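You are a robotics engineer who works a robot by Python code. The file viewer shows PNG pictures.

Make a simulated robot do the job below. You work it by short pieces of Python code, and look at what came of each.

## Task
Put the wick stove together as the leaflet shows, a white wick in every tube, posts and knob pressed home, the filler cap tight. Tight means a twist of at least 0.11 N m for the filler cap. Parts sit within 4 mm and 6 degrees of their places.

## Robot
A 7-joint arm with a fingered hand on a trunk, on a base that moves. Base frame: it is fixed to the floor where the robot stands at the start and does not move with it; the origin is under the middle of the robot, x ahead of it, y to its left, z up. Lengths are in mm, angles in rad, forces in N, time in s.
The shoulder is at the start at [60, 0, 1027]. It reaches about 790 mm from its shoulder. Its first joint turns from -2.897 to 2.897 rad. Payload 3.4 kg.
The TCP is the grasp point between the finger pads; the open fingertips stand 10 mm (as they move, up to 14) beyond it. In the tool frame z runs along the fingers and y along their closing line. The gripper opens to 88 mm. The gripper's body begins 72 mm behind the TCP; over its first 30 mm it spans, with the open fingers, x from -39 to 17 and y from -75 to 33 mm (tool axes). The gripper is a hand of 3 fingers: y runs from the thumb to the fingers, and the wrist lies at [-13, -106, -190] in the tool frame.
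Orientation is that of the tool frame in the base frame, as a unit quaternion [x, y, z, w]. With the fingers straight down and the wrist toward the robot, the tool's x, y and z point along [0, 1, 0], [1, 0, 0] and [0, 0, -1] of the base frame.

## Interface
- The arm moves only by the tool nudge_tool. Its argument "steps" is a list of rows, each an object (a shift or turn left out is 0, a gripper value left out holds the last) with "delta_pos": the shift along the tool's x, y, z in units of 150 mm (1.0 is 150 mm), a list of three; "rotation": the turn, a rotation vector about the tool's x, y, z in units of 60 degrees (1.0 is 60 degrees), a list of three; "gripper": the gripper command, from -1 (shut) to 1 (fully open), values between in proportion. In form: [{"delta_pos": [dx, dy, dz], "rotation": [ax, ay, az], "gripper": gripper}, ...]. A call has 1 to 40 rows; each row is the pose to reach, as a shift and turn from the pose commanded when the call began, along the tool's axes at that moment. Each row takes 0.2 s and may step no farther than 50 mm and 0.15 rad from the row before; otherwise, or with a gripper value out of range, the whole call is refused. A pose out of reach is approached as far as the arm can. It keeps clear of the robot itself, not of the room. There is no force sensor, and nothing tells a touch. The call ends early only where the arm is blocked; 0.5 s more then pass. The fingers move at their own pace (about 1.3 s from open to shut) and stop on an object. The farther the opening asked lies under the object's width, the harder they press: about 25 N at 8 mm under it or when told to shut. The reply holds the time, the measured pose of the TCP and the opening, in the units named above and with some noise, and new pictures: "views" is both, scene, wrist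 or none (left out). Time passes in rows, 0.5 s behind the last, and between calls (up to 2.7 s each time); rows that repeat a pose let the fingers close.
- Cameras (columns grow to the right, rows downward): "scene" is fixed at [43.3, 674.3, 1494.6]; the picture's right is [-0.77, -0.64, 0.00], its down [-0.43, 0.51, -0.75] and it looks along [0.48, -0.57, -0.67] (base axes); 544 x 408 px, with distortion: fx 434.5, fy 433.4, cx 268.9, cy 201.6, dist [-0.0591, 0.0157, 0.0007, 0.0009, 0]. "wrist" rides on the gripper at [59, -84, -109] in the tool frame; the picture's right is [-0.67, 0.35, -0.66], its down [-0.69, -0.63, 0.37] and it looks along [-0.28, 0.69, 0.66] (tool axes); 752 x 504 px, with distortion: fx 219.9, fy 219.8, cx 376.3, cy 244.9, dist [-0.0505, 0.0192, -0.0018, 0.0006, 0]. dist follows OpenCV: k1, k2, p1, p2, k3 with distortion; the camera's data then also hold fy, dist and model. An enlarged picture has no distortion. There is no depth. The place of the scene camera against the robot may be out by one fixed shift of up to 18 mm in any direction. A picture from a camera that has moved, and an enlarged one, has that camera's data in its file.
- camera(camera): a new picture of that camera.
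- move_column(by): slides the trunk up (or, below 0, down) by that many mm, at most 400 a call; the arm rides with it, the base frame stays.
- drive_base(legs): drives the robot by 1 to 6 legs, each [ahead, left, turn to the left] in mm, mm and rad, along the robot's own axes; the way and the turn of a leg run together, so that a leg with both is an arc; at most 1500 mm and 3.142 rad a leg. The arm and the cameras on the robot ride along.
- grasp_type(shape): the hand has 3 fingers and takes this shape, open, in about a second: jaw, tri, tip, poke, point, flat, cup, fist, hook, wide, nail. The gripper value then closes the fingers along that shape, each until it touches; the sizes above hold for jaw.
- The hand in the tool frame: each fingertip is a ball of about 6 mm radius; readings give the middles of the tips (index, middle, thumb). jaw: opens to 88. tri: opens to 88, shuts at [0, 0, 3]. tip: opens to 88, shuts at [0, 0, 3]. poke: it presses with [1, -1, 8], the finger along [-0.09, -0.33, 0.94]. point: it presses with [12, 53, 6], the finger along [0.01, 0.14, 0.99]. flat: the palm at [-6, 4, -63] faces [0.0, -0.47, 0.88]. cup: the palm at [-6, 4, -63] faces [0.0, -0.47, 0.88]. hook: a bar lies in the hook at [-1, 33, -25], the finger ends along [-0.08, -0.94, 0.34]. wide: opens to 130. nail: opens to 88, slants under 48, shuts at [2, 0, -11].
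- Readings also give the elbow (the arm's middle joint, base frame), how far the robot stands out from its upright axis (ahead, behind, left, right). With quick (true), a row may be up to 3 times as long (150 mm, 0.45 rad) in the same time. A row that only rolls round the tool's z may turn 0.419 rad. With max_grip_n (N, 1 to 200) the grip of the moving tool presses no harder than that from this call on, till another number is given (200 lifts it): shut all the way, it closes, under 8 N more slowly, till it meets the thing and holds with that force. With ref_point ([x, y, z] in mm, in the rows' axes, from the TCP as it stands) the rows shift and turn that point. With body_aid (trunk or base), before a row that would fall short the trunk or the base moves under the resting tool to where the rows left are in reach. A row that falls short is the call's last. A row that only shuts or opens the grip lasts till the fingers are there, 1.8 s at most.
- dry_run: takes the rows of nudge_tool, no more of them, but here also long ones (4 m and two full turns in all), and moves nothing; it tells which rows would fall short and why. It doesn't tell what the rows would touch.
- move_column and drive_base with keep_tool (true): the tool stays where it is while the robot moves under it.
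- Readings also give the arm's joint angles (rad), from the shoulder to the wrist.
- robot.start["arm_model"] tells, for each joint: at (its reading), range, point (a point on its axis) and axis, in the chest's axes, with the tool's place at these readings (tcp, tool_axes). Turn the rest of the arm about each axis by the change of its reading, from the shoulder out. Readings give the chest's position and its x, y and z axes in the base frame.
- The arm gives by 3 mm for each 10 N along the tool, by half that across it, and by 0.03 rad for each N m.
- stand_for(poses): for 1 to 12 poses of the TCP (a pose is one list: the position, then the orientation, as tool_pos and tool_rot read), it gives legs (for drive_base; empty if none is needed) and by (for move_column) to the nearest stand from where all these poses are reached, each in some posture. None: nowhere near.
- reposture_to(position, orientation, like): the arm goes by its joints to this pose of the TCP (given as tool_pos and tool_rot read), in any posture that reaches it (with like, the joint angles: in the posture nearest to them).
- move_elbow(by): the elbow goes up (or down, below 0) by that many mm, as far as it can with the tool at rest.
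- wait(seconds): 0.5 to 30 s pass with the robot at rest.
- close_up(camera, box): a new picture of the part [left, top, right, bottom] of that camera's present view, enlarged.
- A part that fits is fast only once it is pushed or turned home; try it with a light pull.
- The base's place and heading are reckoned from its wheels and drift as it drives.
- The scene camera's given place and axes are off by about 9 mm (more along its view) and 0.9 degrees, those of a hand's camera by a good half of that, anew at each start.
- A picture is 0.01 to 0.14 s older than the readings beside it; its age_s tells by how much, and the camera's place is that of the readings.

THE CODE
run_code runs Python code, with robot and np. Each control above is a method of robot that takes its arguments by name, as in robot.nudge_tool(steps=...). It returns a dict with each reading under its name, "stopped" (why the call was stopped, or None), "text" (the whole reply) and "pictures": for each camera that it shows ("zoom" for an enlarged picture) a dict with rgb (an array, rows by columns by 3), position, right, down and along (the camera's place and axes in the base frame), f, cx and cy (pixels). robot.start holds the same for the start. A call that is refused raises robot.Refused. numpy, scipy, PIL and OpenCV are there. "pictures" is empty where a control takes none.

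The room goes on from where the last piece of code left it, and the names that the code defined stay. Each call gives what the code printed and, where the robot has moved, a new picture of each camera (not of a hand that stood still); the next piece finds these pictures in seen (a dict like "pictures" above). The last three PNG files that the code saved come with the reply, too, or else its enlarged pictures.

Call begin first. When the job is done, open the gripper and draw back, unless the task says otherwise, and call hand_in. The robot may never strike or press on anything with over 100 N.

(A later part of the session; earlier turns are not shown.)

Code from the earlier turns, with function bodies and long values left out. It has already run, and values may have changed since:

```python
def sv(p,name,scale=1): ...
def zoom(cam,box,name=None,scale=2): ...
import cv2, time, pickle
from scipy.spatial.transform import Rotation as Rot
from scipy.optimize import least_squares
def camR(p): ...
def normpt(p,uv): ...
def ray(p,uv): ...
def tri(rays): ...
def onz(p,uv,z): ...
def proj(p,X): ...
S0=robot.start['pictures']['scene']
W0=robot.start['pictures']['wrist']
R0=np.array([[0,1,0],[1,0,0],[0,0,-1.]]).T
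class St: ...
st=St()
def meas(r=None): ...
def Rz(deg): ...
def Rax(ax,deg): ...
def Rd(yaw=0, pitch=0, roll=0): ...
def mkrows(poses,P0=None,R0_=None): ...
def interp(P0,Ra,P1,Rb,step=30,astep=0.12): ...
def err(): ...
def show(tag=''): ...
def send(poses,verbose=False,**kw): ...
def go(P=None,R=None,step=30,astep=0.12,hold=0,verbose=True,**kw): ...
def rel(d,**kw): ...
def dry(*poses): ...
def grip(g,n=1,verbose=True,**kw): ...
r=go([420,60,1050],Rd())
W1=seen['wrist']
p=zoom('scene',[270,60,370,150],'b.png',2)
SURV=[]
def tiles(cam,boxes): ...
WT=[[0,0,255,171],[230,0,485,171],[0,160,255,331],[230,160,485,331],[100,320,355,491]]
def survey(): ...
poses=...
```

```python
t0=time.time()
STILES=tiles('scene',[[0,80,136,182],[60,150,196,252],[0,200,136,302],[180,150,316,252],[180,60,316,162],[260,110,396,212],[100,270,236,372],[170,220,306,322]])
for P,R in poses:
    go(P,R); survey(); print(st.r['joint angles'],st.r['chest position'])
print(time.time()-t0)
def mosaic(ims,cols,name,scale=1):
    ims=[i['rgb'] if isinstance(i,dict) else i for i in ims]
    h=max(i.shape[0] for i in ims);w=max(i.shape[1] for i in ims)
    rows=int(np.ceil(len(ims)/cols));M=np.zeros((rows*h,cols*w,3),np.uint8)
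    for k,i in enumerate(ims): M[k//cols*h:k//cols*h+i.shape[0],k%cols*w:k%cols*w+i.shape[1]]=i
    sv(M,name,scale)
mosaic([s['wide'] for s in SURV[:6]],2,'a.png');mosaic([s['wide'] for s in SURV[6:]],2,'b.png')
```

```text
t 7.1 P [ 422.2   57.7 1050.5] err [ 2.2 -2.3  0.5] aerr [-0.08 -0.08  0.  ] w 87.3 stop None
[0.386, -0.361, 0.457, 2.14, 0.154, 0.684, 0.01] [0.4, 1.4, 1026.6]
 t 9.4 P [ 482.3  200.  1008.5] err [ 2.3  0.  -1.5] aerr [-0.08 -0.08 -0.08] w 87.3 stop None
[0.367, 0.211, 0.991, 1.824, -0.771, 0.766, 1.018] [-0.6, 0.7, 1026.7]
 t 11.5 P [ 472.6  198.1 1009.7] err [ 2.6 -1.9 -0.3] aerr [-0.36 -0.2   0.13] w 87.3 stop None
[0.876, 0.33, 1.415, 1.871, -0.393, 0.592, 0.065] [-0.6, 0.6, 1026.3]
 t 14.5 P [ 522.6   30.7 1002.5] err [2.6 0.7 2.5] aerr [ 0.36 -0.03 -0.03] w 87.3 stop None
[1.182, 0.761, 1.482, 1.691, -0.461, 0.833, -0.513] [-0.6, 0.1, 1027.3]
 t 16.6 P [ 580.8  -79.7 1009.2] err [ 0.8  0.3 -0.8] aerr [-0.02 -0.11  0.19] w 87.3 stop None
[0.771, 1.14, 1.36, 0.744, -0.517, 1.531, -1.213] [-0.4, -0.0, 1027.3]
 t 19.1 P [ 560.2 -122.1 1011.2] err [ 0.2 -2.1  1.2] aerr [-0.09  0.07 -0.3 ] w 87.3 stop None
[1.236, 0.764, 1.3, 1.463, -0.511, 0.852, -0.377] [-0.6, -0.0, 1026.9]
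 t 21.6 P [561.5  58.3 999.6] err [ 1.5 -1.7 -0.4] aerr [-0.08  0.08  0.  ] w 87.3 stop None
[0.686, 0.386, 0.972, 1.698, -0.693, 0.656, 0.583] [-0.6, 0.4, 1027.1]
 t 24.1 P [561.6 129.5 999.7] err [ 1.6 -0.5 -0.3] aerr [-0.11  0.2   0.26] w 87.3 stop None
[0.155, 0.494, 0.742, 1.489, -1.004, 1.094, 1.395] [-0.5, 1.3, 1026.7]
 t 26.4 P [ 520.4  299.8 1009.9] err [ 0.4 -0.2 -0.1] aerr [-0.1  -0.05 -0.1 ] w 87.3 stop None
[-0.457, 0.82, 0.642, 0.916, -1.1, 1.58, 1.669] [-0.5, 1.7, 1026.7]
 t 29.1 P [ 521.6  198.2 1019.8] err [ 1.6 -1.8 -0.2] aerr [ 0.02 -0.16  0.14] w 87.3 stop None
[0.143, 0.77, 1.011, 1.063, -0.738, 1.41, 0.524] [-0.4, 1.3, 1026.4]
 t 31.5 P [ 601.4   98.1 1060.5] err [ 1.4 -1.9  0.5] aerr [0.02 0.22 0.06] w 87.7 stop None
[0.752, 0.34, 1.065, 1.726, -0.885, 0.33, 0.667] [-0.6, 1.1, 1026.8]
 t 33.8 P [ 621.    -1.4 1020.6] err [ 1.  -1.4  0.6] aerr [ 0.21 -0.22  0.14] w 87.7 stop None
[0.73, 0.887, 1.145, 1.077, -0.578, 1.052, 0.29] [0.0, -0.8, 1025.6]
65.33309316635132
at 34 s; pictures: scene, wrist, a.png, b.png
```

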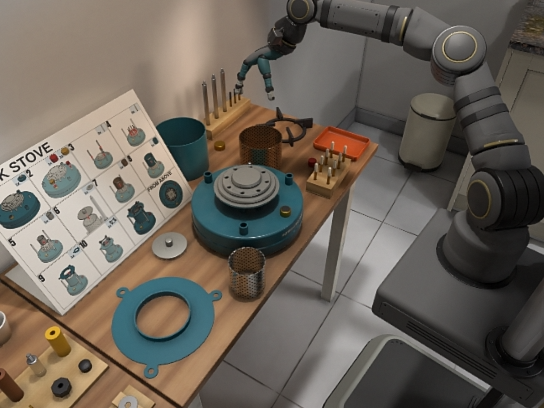

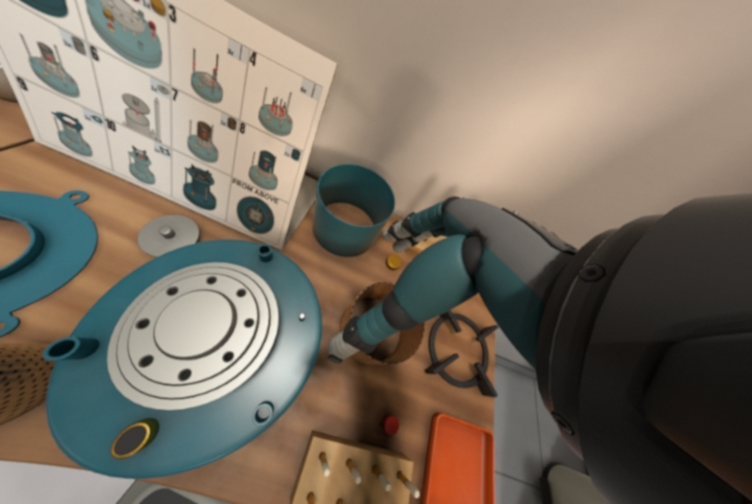

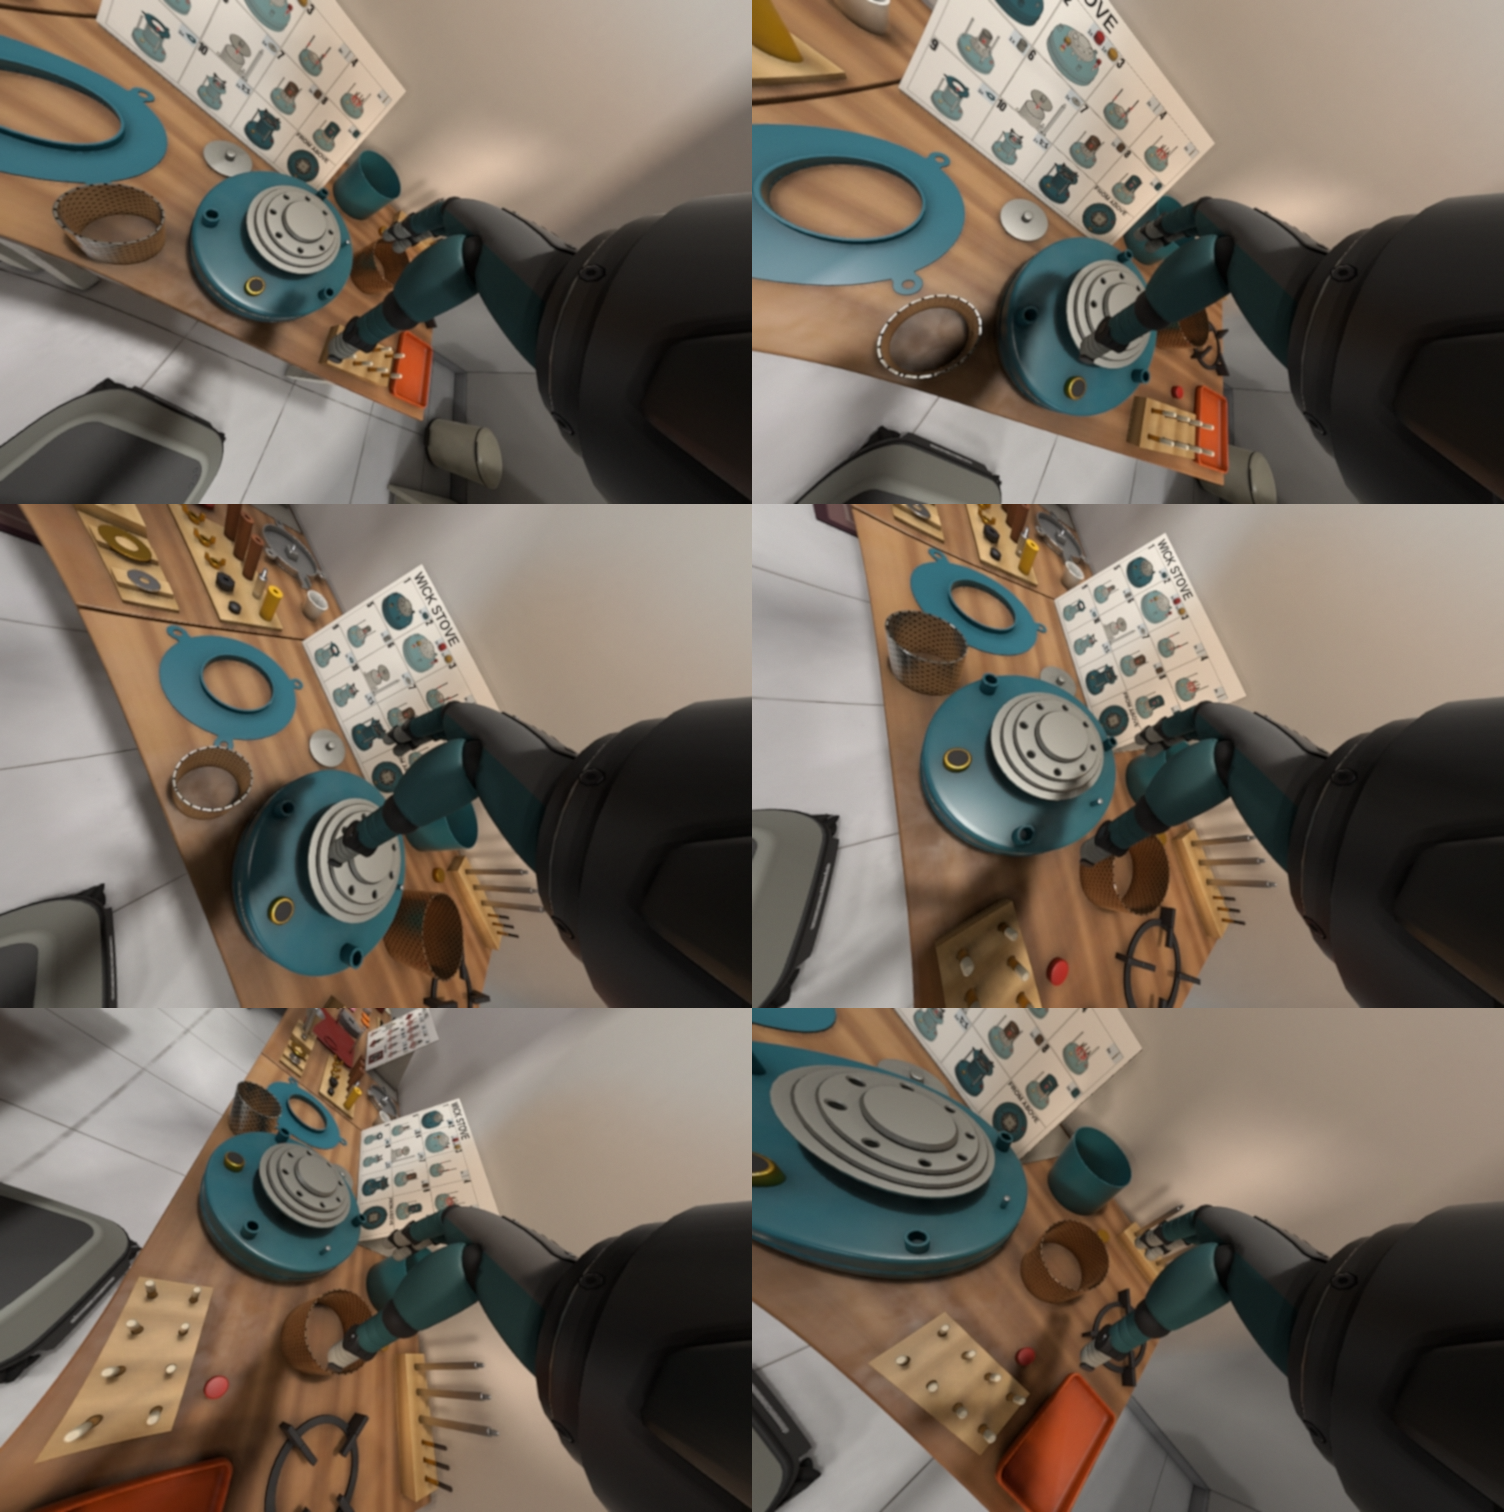

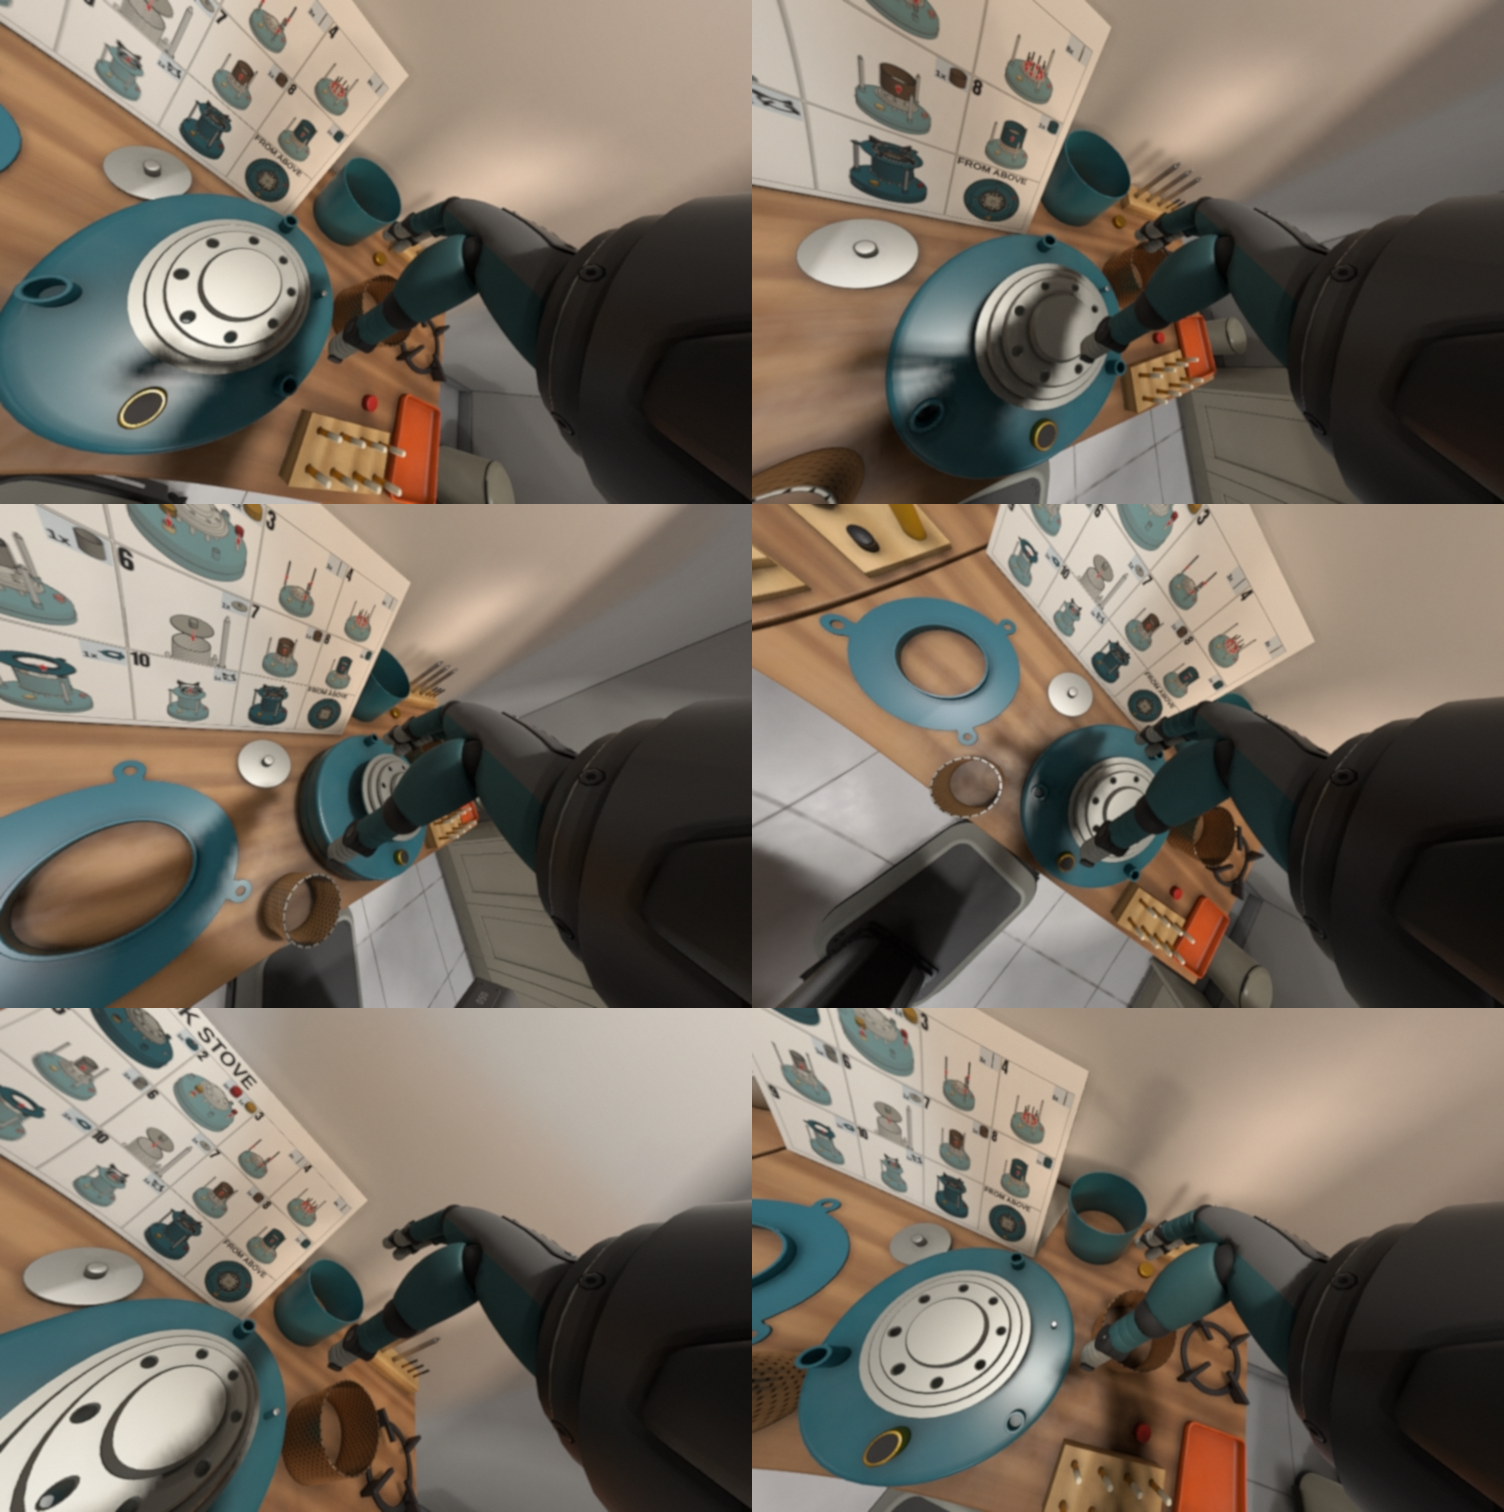

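```python
import os;print(os.cpu_count())
pickle.dump((SURV,STILES),open('surv.pkl','wb'))
BR=tri([ray(SURV[7]['wide'],(275,233)),ray(SURV[8]['wide'],(343,231)),ray(SURV[11]['wide'],(282,250))]);print(BR)
TR=tri([ray(SURV[7]['wide'],(359,27)),ray(SURV[8]['wide'],(410,79)),ray(SURV[11]['wide'],(336,63)),ray(SURV[3]['wide'],(494,191))]);print(TR)
BL=tri([ray(SURV[1]['wide'],(147,88)),ray(SURV[2]['wide'],(303,138)),ray(SURV[3]['wide'],(304,96)),ray(SURV[9]['wide'],(235,44))]);print(BL)
O=BL[0];ex=BR[0]-O;LW=np.linalg.norm(ex);ex/=LW;ey=TR[0]-BR[0];ey-=ex*(ey@ex);LH=np.linalg.norm(ey);ey/=LH;print(LW,LH,ex,ey)
def rectify(p,O,ex,ey,W,H,res):
    u,v=np.meshgrid(np.arange(0,W,res),np.arange(0,H,res))
    X=O+u[...,None]*ex+v[...,None]*ey
    uv=proj(p,X.reshape(-1,3)).reshape(u.shape+(2,)).astype(np.float32)
    zc=((X-p['position'])@np.array(p['along']))
    h,w=p['rgb'].shape[:2]
    m=(uv[...,0]>2)&(uv[...,0]<w-3)&(uv[...,1]>2)&(uv[...,1]<h-3)&(zc>0)
    im=cv2.remap(p['rgb'],uv[...,0],uv[...,1],cv2.INTER_CUBIC); im[~m]=0
    return im,m
def comp(ps,*a):
    out=None
    for p in ps:
        im,m=rectify(p,*a)
        if out is None: out=im
        else: out[m]=im[m]
    return out
OT=O+ey*LH
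mosaic([comp(s['tiles'],OT,ex,-ey,LW,LH,1.0) for s in SURV]+[comp(STILES,OT,ex,-ey,LW,LH,1.0)],4,'a.png')
```

```text
2
(array([701.54, 140.63, 771.62]), [0.75, 2.31, 1.57])
(array([ 843.73,  165.37, 1027.59]), [1.83, 1.15, 2.63, 3.82])
(array([647.04, 555.84, 775.07]), [4.31, 2.44, 2.73, 2.18])
418.78971262580336 293.7491787124158 [ 0.13 -0.99 -0.01] [0.49 0.06 0.87]
at 34 s; pictures: a.png
```

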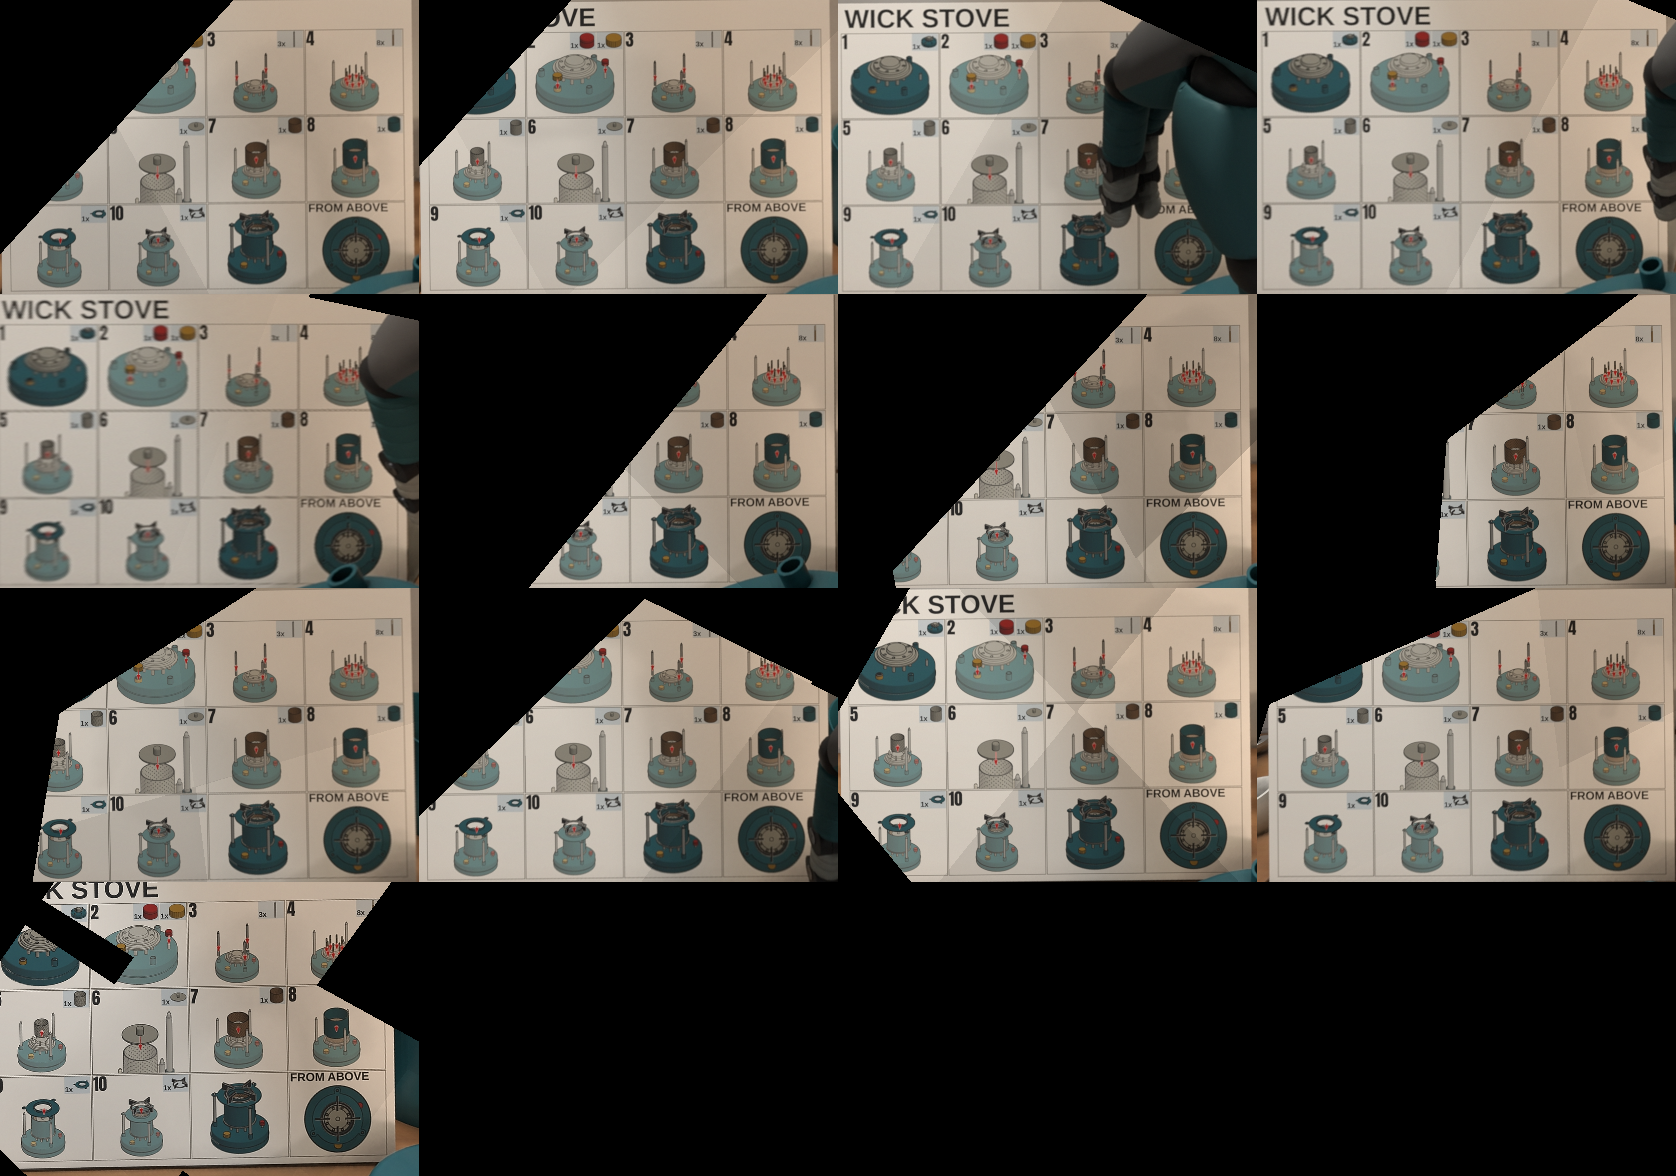

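```python
Rm=Rot.from_matrix([meas(s['r'])[1].T@camR(s['wide']) for s in SURV]).mean().as_matrix()
tms=np.array([meas(s['r'])[1].T@(s['wide']['position']-meas(s['r'])[0]) for s in SURV]);tm=tms.mean(0);print(tm,tms.std(0));print(Rm.T)
def gray(im):
    g=cv2.cvtColor(im,cv2.COLOR_RGB2GRAY).astype(np.float32); return g
res=0.5;pad=30
OTp=OT-ex*pad+ey*pad
args=(OTp,ex,-ey,LW+2*pad,LH+2*pad,res)
refim=comp(SURV[3]['tiles'],*args); ref=gray(refim)
ref10=gray(comp(SURV[9]['tiles'],*args))
mask=np.zeros(ref.shape,np.uint8);mask[int((pad+12)/res):int((pad+LH-12)/res),int((pad+12)/res):int((pad+LW-28)/res)]=255
mask[int((pad+245)/res):,int((pad+360)/res):]=0
cs=cv2.goodFeaturesToTrack(cv2.GaussianBlur(ref,(0,0),2),140,0.02,34,mask=mask,blockSize=21).reshape(-1,2).astype(int)
print(len(cs))
def subpix(c,x,y):
    if 0<x<c.shape[1]-1 and 0<y<c.shape[0]-1:
        dx=(c[y,x-1]-c[y,x+1])/(2*(c[y,x-1]-2*c[y,x]+c[y,x+1]));dy=(c[y-1,x]-c[y+1,x])/(2*(c[y-1,x]-2*c[y,x]+c[y+1,x]))
        return x+dx,y+dy
    return None
OBS=[] # view, point id, normalized xy, f
def matchview(vi,ps):
    n=0
    for p in ps:
        im,m=rectify(p,*args)
        if m.sum()<5000: continue
        g=cv2.GaussianBlur(gray(im),(0,0),1.0);h=22;S=56
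        A=[];B=[];ids=[]
        for k,(x,y) in enumerate(cs):
            T=ref[y-h:y+h+1,x-h:x+h+1];x0=max(0,x-h-S);y0=max(0,y-h-S)
            win=g[y0:y+h+S+1,x0:x+h+S+1]
            if not m[y,x]: continue
            c=cv2.matchTemplate(win,T,cv2.TM_CCOEFF_NORMED);_,mx,_,(a,b)=cv2.minMaxLoc(c)
            if mx<0.85: continue
            s=subpix(c,a,b)
            if s is None: continue
            u,v=x0+s[0]+h,y0+s[1]+h
            if not m[int(v)-h:int(v)+h+1,int(u)-h:int(u)+h+1].all(): continue
            A.append((x,y));B.append((u,v));ids.append(k)
        if len(A)<6: continue
        H,inl=cv2.findHomography(np.float32(A),np.float32(B),cv2.RANSAC,1.5)
        for k,(u,v),i in zip(ids,B,inl.ravel()):
            if i:
                X=OTp+ex*u*res-ey*v*res; c=(X-p['position'])@camR(p)
                OBS.append((vi,k,c[0]/c[2],c[1]/c[2],p['f']));n+=1
    return n
print([matchview(i,s['tiles']) for i,s in enumerate(SURV)],matchview(12,STILES))
mosaic([SURV[6]['tiles'][2],SURV[3]['tiles'][3],SURV[11]['tiles'][2],STILES[3]],2,'a.png')
```

```text
[  59.63  -84.2  -110.06] [1.1  0.68 0.61]
[[-0.67  0.35 -0.66]
 [-0.69 -0.63  0.37]
 [-0.29  0.69  0.66]]
105
[74, 86, 70, 102, 96, 43, 49, 34, 64, 58, 92, 78] 88
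at 34 s; pictures: a.png
```

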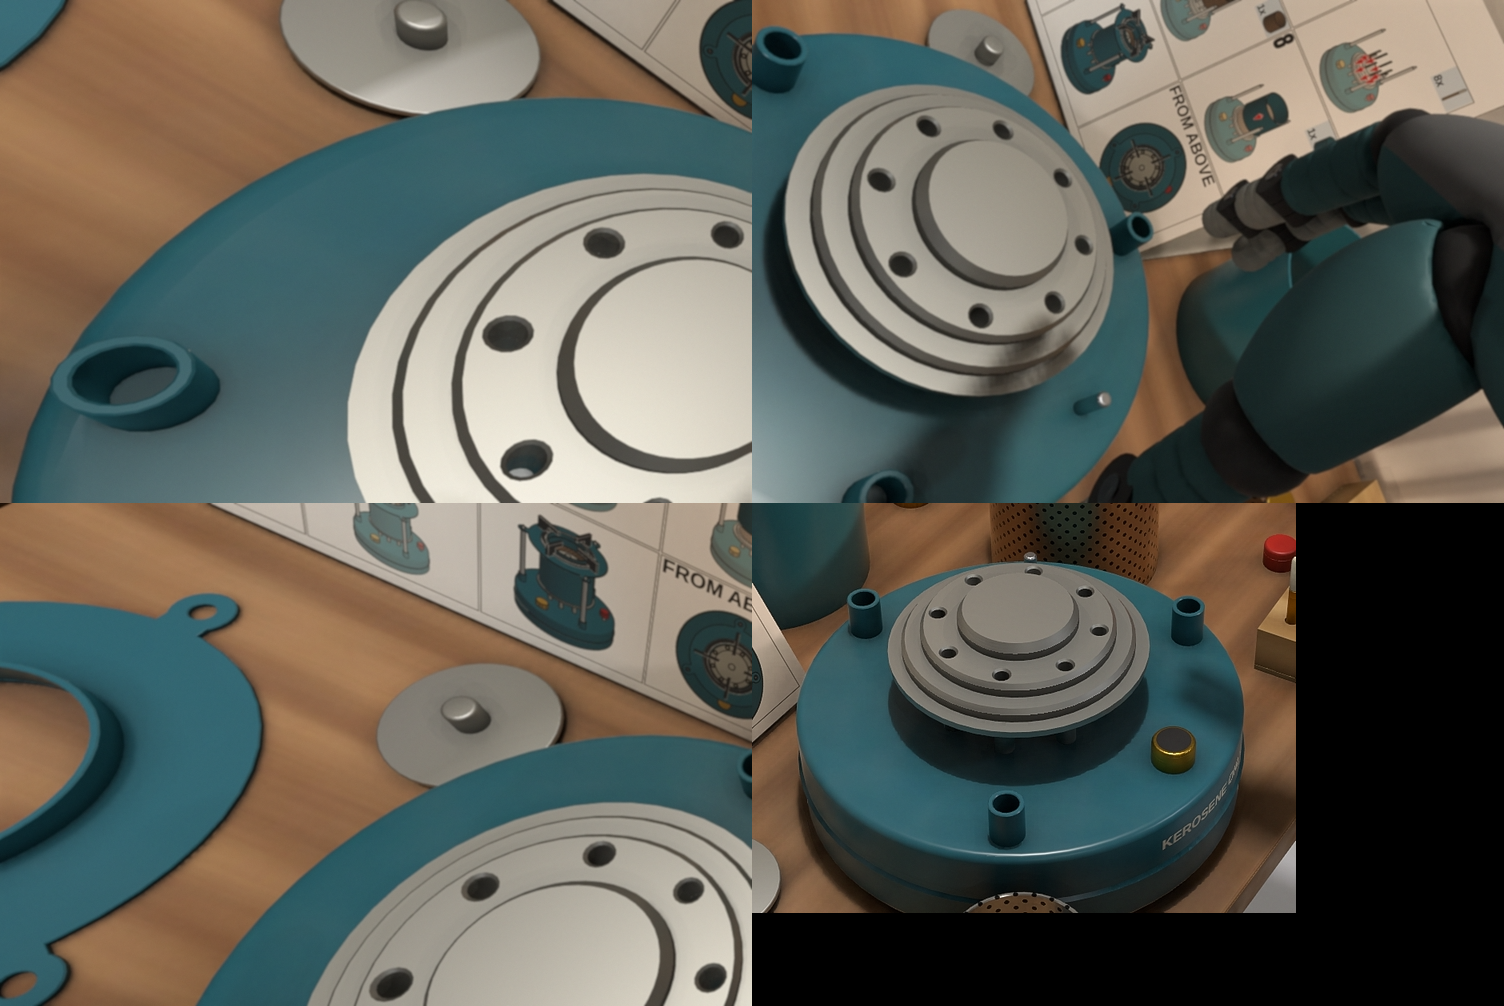

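```python
for s,t in zip(SURV,tms):
    P,R=meas(s['r']); Rc=camR(s['wide'])
    print(t,np.degrees(Rot.from_matrix(R.T@Rc@Rm.T).as_rotvec()),P-s['cmd'][0], s['wide']['position']-s['tiles'][-1]['position'], s['wide']['position']-Rc@Rm.T@np.array([59,-84,-109])-s['cmd'][0])
def orth(R):
    u,_,vt=np.linalg.svd(R);return u@vt
OB=np.array(OBS);vi=OB[:,0].astype(int);pid=OB[:,1].astype(int)
NV=12;NP=len(cs)
uv0=cs*res
def BA(src='cam',sp=1.0,sa=0.15,verbose=True):
    if src=='cam':
        Rs=[orth(camR(s['wide'])) for s in SURV];Ps=[np.array(s['wide']['position']) for s in SURV]
    else:
        Rs=[meas(s['r'])[1]@Rm for s in SURV];Ps=[meas(s['r'])[0]+meas(s['r'])[1]@tm for s in SURV]
    Rs.append(orth(camR(S0)));Ps.append(np.array(S0['position']))
    Rs=np.array(Rs);Ps=np.array(Ps)
    def unpack(x):
        he=x[:6];sc=x[6:12];fs=x[12:14];pl=x[14:17];dv=x[17:17+6*NV].reshape(NV,6);pts=x[17+6*NV:].reshape(NP,2)
        return he,sc,fs,pl,dv,pts
    def cams(x):
        he,sc,fs,pl,dv,pts=unpack(x)
        R=Rot.from_rotvec(np.radians(dv[:,3:])).as_matrix()@Rs[:NV]@Rot.from_rotvec(np.radians(he[3:])).as_matrix()
        P=Ps[:NV]+Rs[:NV]@he[:3]+dv[:,:3]
        R=np.concatenate([R,[Rs[-1]@Rot.from_rotvec(np.radians(sc[3:])).as_matrix()]]);P=np.concatenate([P,[Ps[-1]+sc[:3]]])
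        return R,P
    nz=np.cross(ex,ey)
    def f(x):
        he,sc,fs,pl,dv,pts=unpack(x);R,P=cams(x)
        X=OTp+pts[:,:1]*ex-pts[:,1:]*ey+(pl[0]+pl[1]*pts[:,:1]/200+pl[2]*pts[:,1:]/200)*nz
        c=np.einsum('nij,ni->nj',R[vi],X[pid]-P[vi]);s=np.where(vi==12,1+fs[1]/100,1+fs[0]/100)
        e=(c[:,:2]/c[:,2:]*s[:,None]-OB[:,2:4])*c[:,2:]/0.15
        return np.concatenate([e.ravel(),(dv[:,:3]/sp).ravel(),(dv[:,3:]/sa).ravel(),he[:3]/10,he[3:],sc[:3]/25,sc[3:]/2,fs/1.0,((pts-uv0)/30).ravel()])
    x0=np.concatenate([np.zeros(17+6*NV),uv0.ravel()])
    o=least_squares(f,x0,loss='soft_l1',f_scale=2,max_nfev=40)
    he,sc,fs,pl,dv,pts=unpack(o.x)
    print(src,'cost',o.cost,'rms mm',np.sqrt(np.mean(o.fun[:2*len(OB)]**2))*.15);print('he',he,'sc',sc,'fs',fs,'pl',pl);print(dv)
    return o,unpack(o.x),cams(o.x)
t0=time.time();b1=BA('cam');b2=BA('tool');print(time.time()-t0)
```

```text
[  60.34  -84.04 -110.3 ] [0.03 0.06 0.02] [ 2.1 -2.3  0.5] [0. 0. 0.] [ 1.99 -0.88  1.7 ]
[  57.94  -83.34 -110.8 ] [0.05 0.03 0.09] [ 2.7  0.  -2. ] [0. 0. 0.] [ 3.17 -1.12 -0.3 ]
[  60.28  -84.77 -109.09] [-0.09  0.05  0.05] [ 2.6 -1.8 -0.4] [0. 0. 0.] [ 1.33 -1.1  -0.23]
[  60.02  -84.43 -110.36] [ 0.08 -0.06  0.02] [2.6 0.7 2.5] [0. 0. 0.] [1.57 0.89 3.8 ]
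[  60.1   -82.98 -110.45] [ 0.01 -0.04 -0.04] [ 1.   0.3 -0.6] [0. 0. 0.] [0.32 1.65 0.86]
[  60.19  -84.69 -109.23] [ 0.06  0.04 -0.09] [ 0.3 -2.1  1.4] [0. 0. 0.] [-0.84 -1.02  1.5 ]
[  61.27  -84.67 -109.17] [-0.02  0.07 -0.08] [ 1.3 -1.4 -0.6] [0. 0. 0.] [ 0.74  1.11 -0.48]
[  57.5   -85.58 -110.03] [-0.08  0.05  0.03] [ 1.6 -0.5 -0.3] [0. 0. 0.] [-0.39 -1.02  0.8 ]
[  58.5   -83.55 -110.26] [-0.05 -0.    0.  ] [ 0.4  0.3 -0.4] [0. 0. 0.] [ 0.48 -0.44  0.92]
[  60.38  -84.07 -111.11] [-0.06  0.08 -0.04] [ 1.7 -2.  -0.3] [0. 0. 0.] [ 2.38 -0.26  1.57]
[  60.19  -83.86 -110.13] [-0.   -0.25 -0.05] [ 1.3 -1.7  0.5] [0. 0. 0.] [ 0.87 -0.97  1.87]
[  58.83  -84.37 -109.84] [ 0.07 -0.02  0.1 ] [ 1.  -1.3  0.6] [0. 0. 0.] [ 0.5  -1.9   1.28]
cam cost 231.24095131249274 rms mm 0.07532775209527941
he [ 0.47  1.88 -5.69 -0.24 -0.48 -0.  ] sc [-7.72 -5.69  4.55 -0.54  0.63  0.09] fs [ 0.09 -0.15] pl [-1.4  -0.    1.88]
[[-0.55 -0.07 -0.69 -0.03 -0.09 -0.01]
 [-0.54  0.14 -0.2  -0.03 -0.    0.11]
 [ 1.14 -0.4   1.84 -0.06  0.06  0.03]
 [-0.34  0.95 -0.09 -0.04  0.01 -0.02]
 [ 0.63 -0.33  0.52 -0.06  0.02 -0.03]
 [-0.59  0.96 -0.45  0.02 -0.15  0.08]
 [-0.45 -0.92  0.89 -0.   -0.01 -0.07]
 [ 1.18  0.42 -0.49 -0.   -0.   -0.  ]
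 [ 0.42 -0.49  0.3   0.02  0.02 -0.1 ]
 [-0.16 -0.98 -0.21  0.02 -0.    0.04]
 [-0.09 -0.24 -0.23  0.13  0.04 -0.06]
 [-0.13  1.07 -0.25  0.03  0.01  0.07]]
tool cost 231.2957086652012 rms mm 0.07546908615338843
he [ 1.34  1.79 -5.71 -0.2  -0.51 -0.08] sc [-9.   -5.4   5.87 -0.53  0.57  0.02] fs [ 0.09 -0.14] pl [-2.06 -0.24  1.9 ]
[[-0.39  0.37 -0.53  0.04 -0.08 -0.02]
 [ 0.2  -1.31  0.34  0.01  0.03  0.02]
 [ 0.1  -0.5   0.85  0.03  0.03 -0.01]
 [-0.65  0.33  0.12 -0.14  0.03 -0.03]
 [ 1.14 -0.29  0.87 -0.08  0.    0.01]
 [-0.76  0.69 -1.23  0.04 -0.07  0.17]
 [-0.52  0.72 -0.07  0.06 -0.02  0.01]
 [-0.2  -0.19 -0.43 -0.02 -0.04 -0.04]
 [ 0.56 -0.95  0.33 -0.02 -0.02 -0.09]
 [ 0.03  0.01  0.76  0.1  -0.07  0.06]
 [ 0.56  0.37 -0.24 -0.08 -0.01 -0.08]
 [ 0.26  0.48 -0.42 -0.02  0.13  0.01]]
6.2210845947265625
at 34 s; pictures: none, as the robot has not moved
```

```python
AM=robot.start['arm_model']
def FK(r):
    q=np.array(r['joint angles'])-np.array(AM['at']);P=np.array(AM['tcp']);R=np.array(AM['tool_axes']).T
    for j in range(6,-1,-1):
        a=np.array(AM['axis'][j]);a=a/np.linalg.norm(a);Q=Rot.from_rotvec(a*q[j]).as_matrix();o=np.array(AM['point'][j])
        P=o+Q@(P-o);R=Q@R
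    C=np.array(r['chest axes']).T
    return np.array(r['chest position'])+C@P,orth(C@R)
Rt,Pt=b2[2]
def fitsrc(name,Ps,Rs):
    def f(x):
        Rg=Rot.from_rotvec(x[9:12]).as_matrix()
        e=[(Ps[i]+Rs[i]@x[:3])-(Rg@(Pt[i]-Pt[0])*(1+x[12])+Pt[0]+x[6:9]) for i in range(NV)]
        a=[np.degrees(Rot.from_matrix(Rs[i]@Rm@Rot.from_rotvec(x[3:6]).as_matrix()@(Rg@Rt[i]).T).as_rotvec())*6 for i in range(NV)]
        return np.concatenate([np.ravel(e),np.ravel(a)])
    o=least_squares(f,np.zeros(13));e=o.fun[:36].reshape(-1,3);a=o.fun[36:].reshape(-1,3)/6
    print(name,'t',o.x[:3],'rot',np.degrees(o.x[3:6]),'shift',o.x[6:9],'scale',o.x[12],'e',e.std(0),'a',a.std(0))
    return e
def camtool(p):
    R=orth(camR(p))@Rm.T; return np.array(p['position'])-R@tm,R
e=fitsrc('cmd',[s['cmd'][0] for s in SURV],[s['cmd'][1] for s in SURV]);print(e)
e=fitsrc('tool',[meas(s['r'])[0] for s in SURV],[meas(s['r'])[1] for s in SURV])
e=fitsrc('cam',[camtool(s['wide'])[0] for s in SURV],[camtool(s['wide'])[1] for s in SURV])
e=fitsrc('fk',[FK(s['r'])[0] for s in SURV],[FK(s['r'])[1] for s in SURV])
e=fitsrc('avg',[(camtool(s['wide'])[0]+meas(s['r'])[0])/2 for s in SURV],[camtool(s['wide'])[1] for s in SURV])
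for s in SURV: print(FK(s['r'])[0]-meas(s['r'])[0],FK(s['r'])[0]-camtool(s['wide'])[0],FK(s['r'])[0]-s['cmd'][0])
```

```text
cmd t [  57.57  -89.17 -112.79] rot [-0.06 -0.62 -0.25] shift [-1.7  -0.85 -1.13] scale 0.001974080930651735 e [0.52 0.58 0.93] a [0.13 0.14 0.11]
[[-0.19  1.06  0.1 ]
 [-0.96 -0.09  1.75]
 [-0.05  0.69 -0.48]
 [ 0.17 -0.99 -2.29]
 [-0.16 -0.05  0.24]
 [ 1.15 -0.11  0.02]
 [ 0.29 -0.6   0.75]
 [-0.66 -0.54  0.83]
 [ 0.52 -0.5  -0.1 ]
 [ 0.24  0.26 -0.05]
 [-0.22  0.27 -0.77]
 [-0.14  0.59 -0.01]]
tool t [  59.31  -89.55 -113.82] rot [-0.2  -0.53 -0.1 ] shift [-1.05  0.03 -0.1 ] scale 0.0031534333650816166 e [0.57 0.47 0.58] a [0.06 0.06 0.07]
cam t [  59.87  -89.92 -112.96] rot [-0.24 -0.49 -0.04] shift [-1.49  0.74 -1.04] scale 0.0007816115135681089 e [0.67 0.56 0.71] a [0.05 0.06 0.06]
fk t [  58.28  -89.49 -111.54] rot [-0.25 -0.58 -0.17] shift [ 0.22 -0.91 -2.23] scale 0.0012517842977772089 e [0.59 0.49 0.51] a [0.03 0.08 0.07]
avg t [  59.67  -89.72 -113.53] rot [-0.23 -0.5  -0.06] shift [-1.28  0.49 -0.44] scale 0.0020390046028167493 e [0.54 0.29 0.59] a [0.05 0.06 0.06]
[2.27 1.24 0.29] [2.19 0.45 0.15] [ 4.37 -1.06  0.79]
[ 0.88 -1.31  0.58] [ 0.21  0.44 -0.06] [ 3.58 -1.31 -1.42]
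[ 0.39 -0.45  0.12] [ 1.13 -0.74  1.01] [ 2.99 -2.25 -0.28]
[-0.94 -0.26  0.37] [-0.48 -0.15  0.12] [1.66 0.44 2.87]
[ 0.45 -0.58  0.09] [ 0.46 -1.89 -0.32] [ 1.45 -0.28 -0.51]
[-0.    0.74 -0.58] [0.75 0.18 0.38] [ 0.3  -1.36  0.82]
[0.31 0.3  0.32] [ 0.67 -1.58  1.26] [ 1.61 -1.1  -0.28]
[ 0.61 -0.53 -0.6 ] [ 2.74  0.65 -0.63] [ 2.21 -1.03 -0.9 ]
[ 1.3  -1.57  0.53] [ 1.47 -0.23  0.26] [ 1.7  -1.27  0.13]
[ 1.35  1.34 -0.1 ] [ 0.82  0.26 -0.93] [ 3.05 -0.66 -0.4 ]
[ 0.74  0.48 -0.41] [ 0.52  0.28 -0.85] [ 2.04 -1.22  0.09]
[ 1.16 -1.65 -1.22] [ 1.67 -0.83 -0.67] [ 2.16 -2.95 -0.62]
at 34 s; pictures: none, as the robot has not moved
```

```python
def toolpose(r,p=None):
    P1,R1=meas(r);P2,R2=FK(r);P2=P2-np.array([0.7,-0.2,0])
    if p is None: return (P1+P2)/2,Rot.from_matrix([R1,R2]).mean().as_matrix()
    P3,R3=camtool(p)
    return (P1+P2+P3)/3,Rot.from_matrix([R1,R2,R3]).mean().as_matrix()
TP=[toolpose(s['r'],s['wide']) for s in SURV]
e=fitsrc('avg3',[t[0] for t in TP],[t[1] for t in TP])
_SURV=SURV
SURV=[dict(s,wide=dict(s['wide'],position=t[0]+t[1]@tm,right=(t[1]@Rm)[:,0],down=(t[1]@Rm)[:,1],along=(t[1]@Rm)[:,2])) for s,t in zip(_SURV,TP)]
b3=BA('cam',0.45,0.06); SURV=_SURV
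he,sc,fs=b3[1][:3]
TC=tm+Rm@he[:3];RC=Rm@Rot.from_rotvec(np.radians(he[3:])).as_matrix();print(TC)
SC_R,SC_P=b3[2][0][12],b3[2][1][12];FS=1+fs/100
def setpose(p,R,P,s=1):
    q=dict(p);q['position']=np.array(P);q['right'],q['down'],q['along']=R.T;q['f']=p['f']*s
    if 'fy' in p:q['fy']=p['fy']*s
    return q
def fixs(p): return setpose(p,SC_R,SC_P,FS[1])
def fixw(p,r=None):
    P,R=toolpose(r or st.r,p);q=setpose(p,R@RC,P+R@TC,FS[0]);q['tool']=(P,R);return q
V=[[setpose(p,b3[2][0][i],b3[2][1][i],FS[0]) for p in s['tiles']] for i,s in enumerate(SURV)]+[[fixs(p) for p in STILES]]
VW=[setpose(s['wide'],b3[2][0][i],b3[2][1][i],FS[0]) for i,s in enumerate(SURV)]+[fixs(S0)]
EX=np.array([0,-1.,0]);EY=np.array([-1.,0,0])
def topview(ps,c,half,res):
    # picture: up = +x, right = -y
    return comp(ps,np.array(c,float)-EX*half-EY*half,EX,EY,2*half,2*half,res)
print(tri([ray(V[6][2],(508,333)),ray(V[3][3],(927-752,126)),ray(V[12][3],(1001-752,675-503))]))
print(tri([ray(V[6][2],(508,333)),ray(V[11][2],(481,887-503)),ray(V[12][3],(1001-752,675-503))]))
```

```text
avg3 t [  59.15  -89.65 -112.78] rot [-0.23 -0.53 -0.1 ] shift [-1.01  0.02 -1.12] scale 0.0017298277268930344 e [0.48 0.29 0.5 ] a [0.03 0.05 0.04]
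cam cost 241.4290899404994 rms mm 0.0763243649725515
he [ 0.37  2.45 -5.66 -0.25 -0.52 -0.08] sc [-9.71 -4.02  5.88 -0.55  0.63  0.02] fs [ 0.1  -0.11] pl [-2.87 -0.1   2.05]
[[-0.84 -0.16 -0.13  0.   -0.03 -0.04]
 [-0.2  -0.17 -0.05  0.    0.02  0.05]
 [ 0.2   0.03  0.79  0.01  0.05  0.01]
 [-0.25  0.48 -0.2  -0.03  0.03 -0.01]
 [ 0.57 -0.25  0.53 -0.04 -0.01 -0.05]
 [-0.37  0.4  -0.43  0.01 -0.06  0.08]
 [-0.24 -0.    0.12  0.02 -0.02 -0.01]
 [ 0.42 -0.11 -0.33 -0.01 -0.02 -0.02]
 [ 0.23 -0.26  0.03 -0.01  0.01 -0.02]
 [ 0.17 -0.25  0.19  0.03 -0.02  0.05]
 [ 0.06 -0.14 -0.03  0.01 -0.01 -0.04]
 [ 0.18  0.55 -0.19  0.    0.04  0.03]]
[  59.31  -89.54 -113.15]
(array([519.06, 160.04, 884.89]), [0.04, 0.08, 0.12])
(array([533.32, 160.68, 878.14]), [12.65, 21.63, 10.73])
at 34 s; pictures: none, as the robot has not moved
```

```python
def gridim(im,c,half,res,stepmm=20):
    im=im.copy()
    for v in np.arange(np.ceil((c[0]-half)/stepmm)*stepmm,c[0]+half,stepmm):
        y=int(round((c[0]+half-v)/res));cv2.line(im,(0,y),(8,y),(255,255,0),1);cv2.putText(im,str(int(v)),(10,y+4),0,0.4,(255,255,0),1)
    for v in np.arange(np.ceil((c[1]-half)/stepmm)*stepmm,c[1]+half,stepmm):
        x=int(round((c[1]+half-v)/res));cv2.line(im,(x,0),(x,8),(255,255,0),1);cv2.putText(im,str(int(v)),(x-10,20),0,0.35,(255,255,0),1)
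    return im
def tops(idx,c,half,res,name,cols=2,stepmm=20):
    mosaic([gridim(topview(V[i] if isinstance(i,int) else i,c,half,res),c,half,res,stepmm) for i in idx],cols,name)
tops([3,6,11,12],[555,125,884.9],90,0.25,'a.png')
tops([3,6,11,12],[560,125,850],150,0.4,'b.png')
```

```text
at 34 s; pictures: a.png, b.png
```

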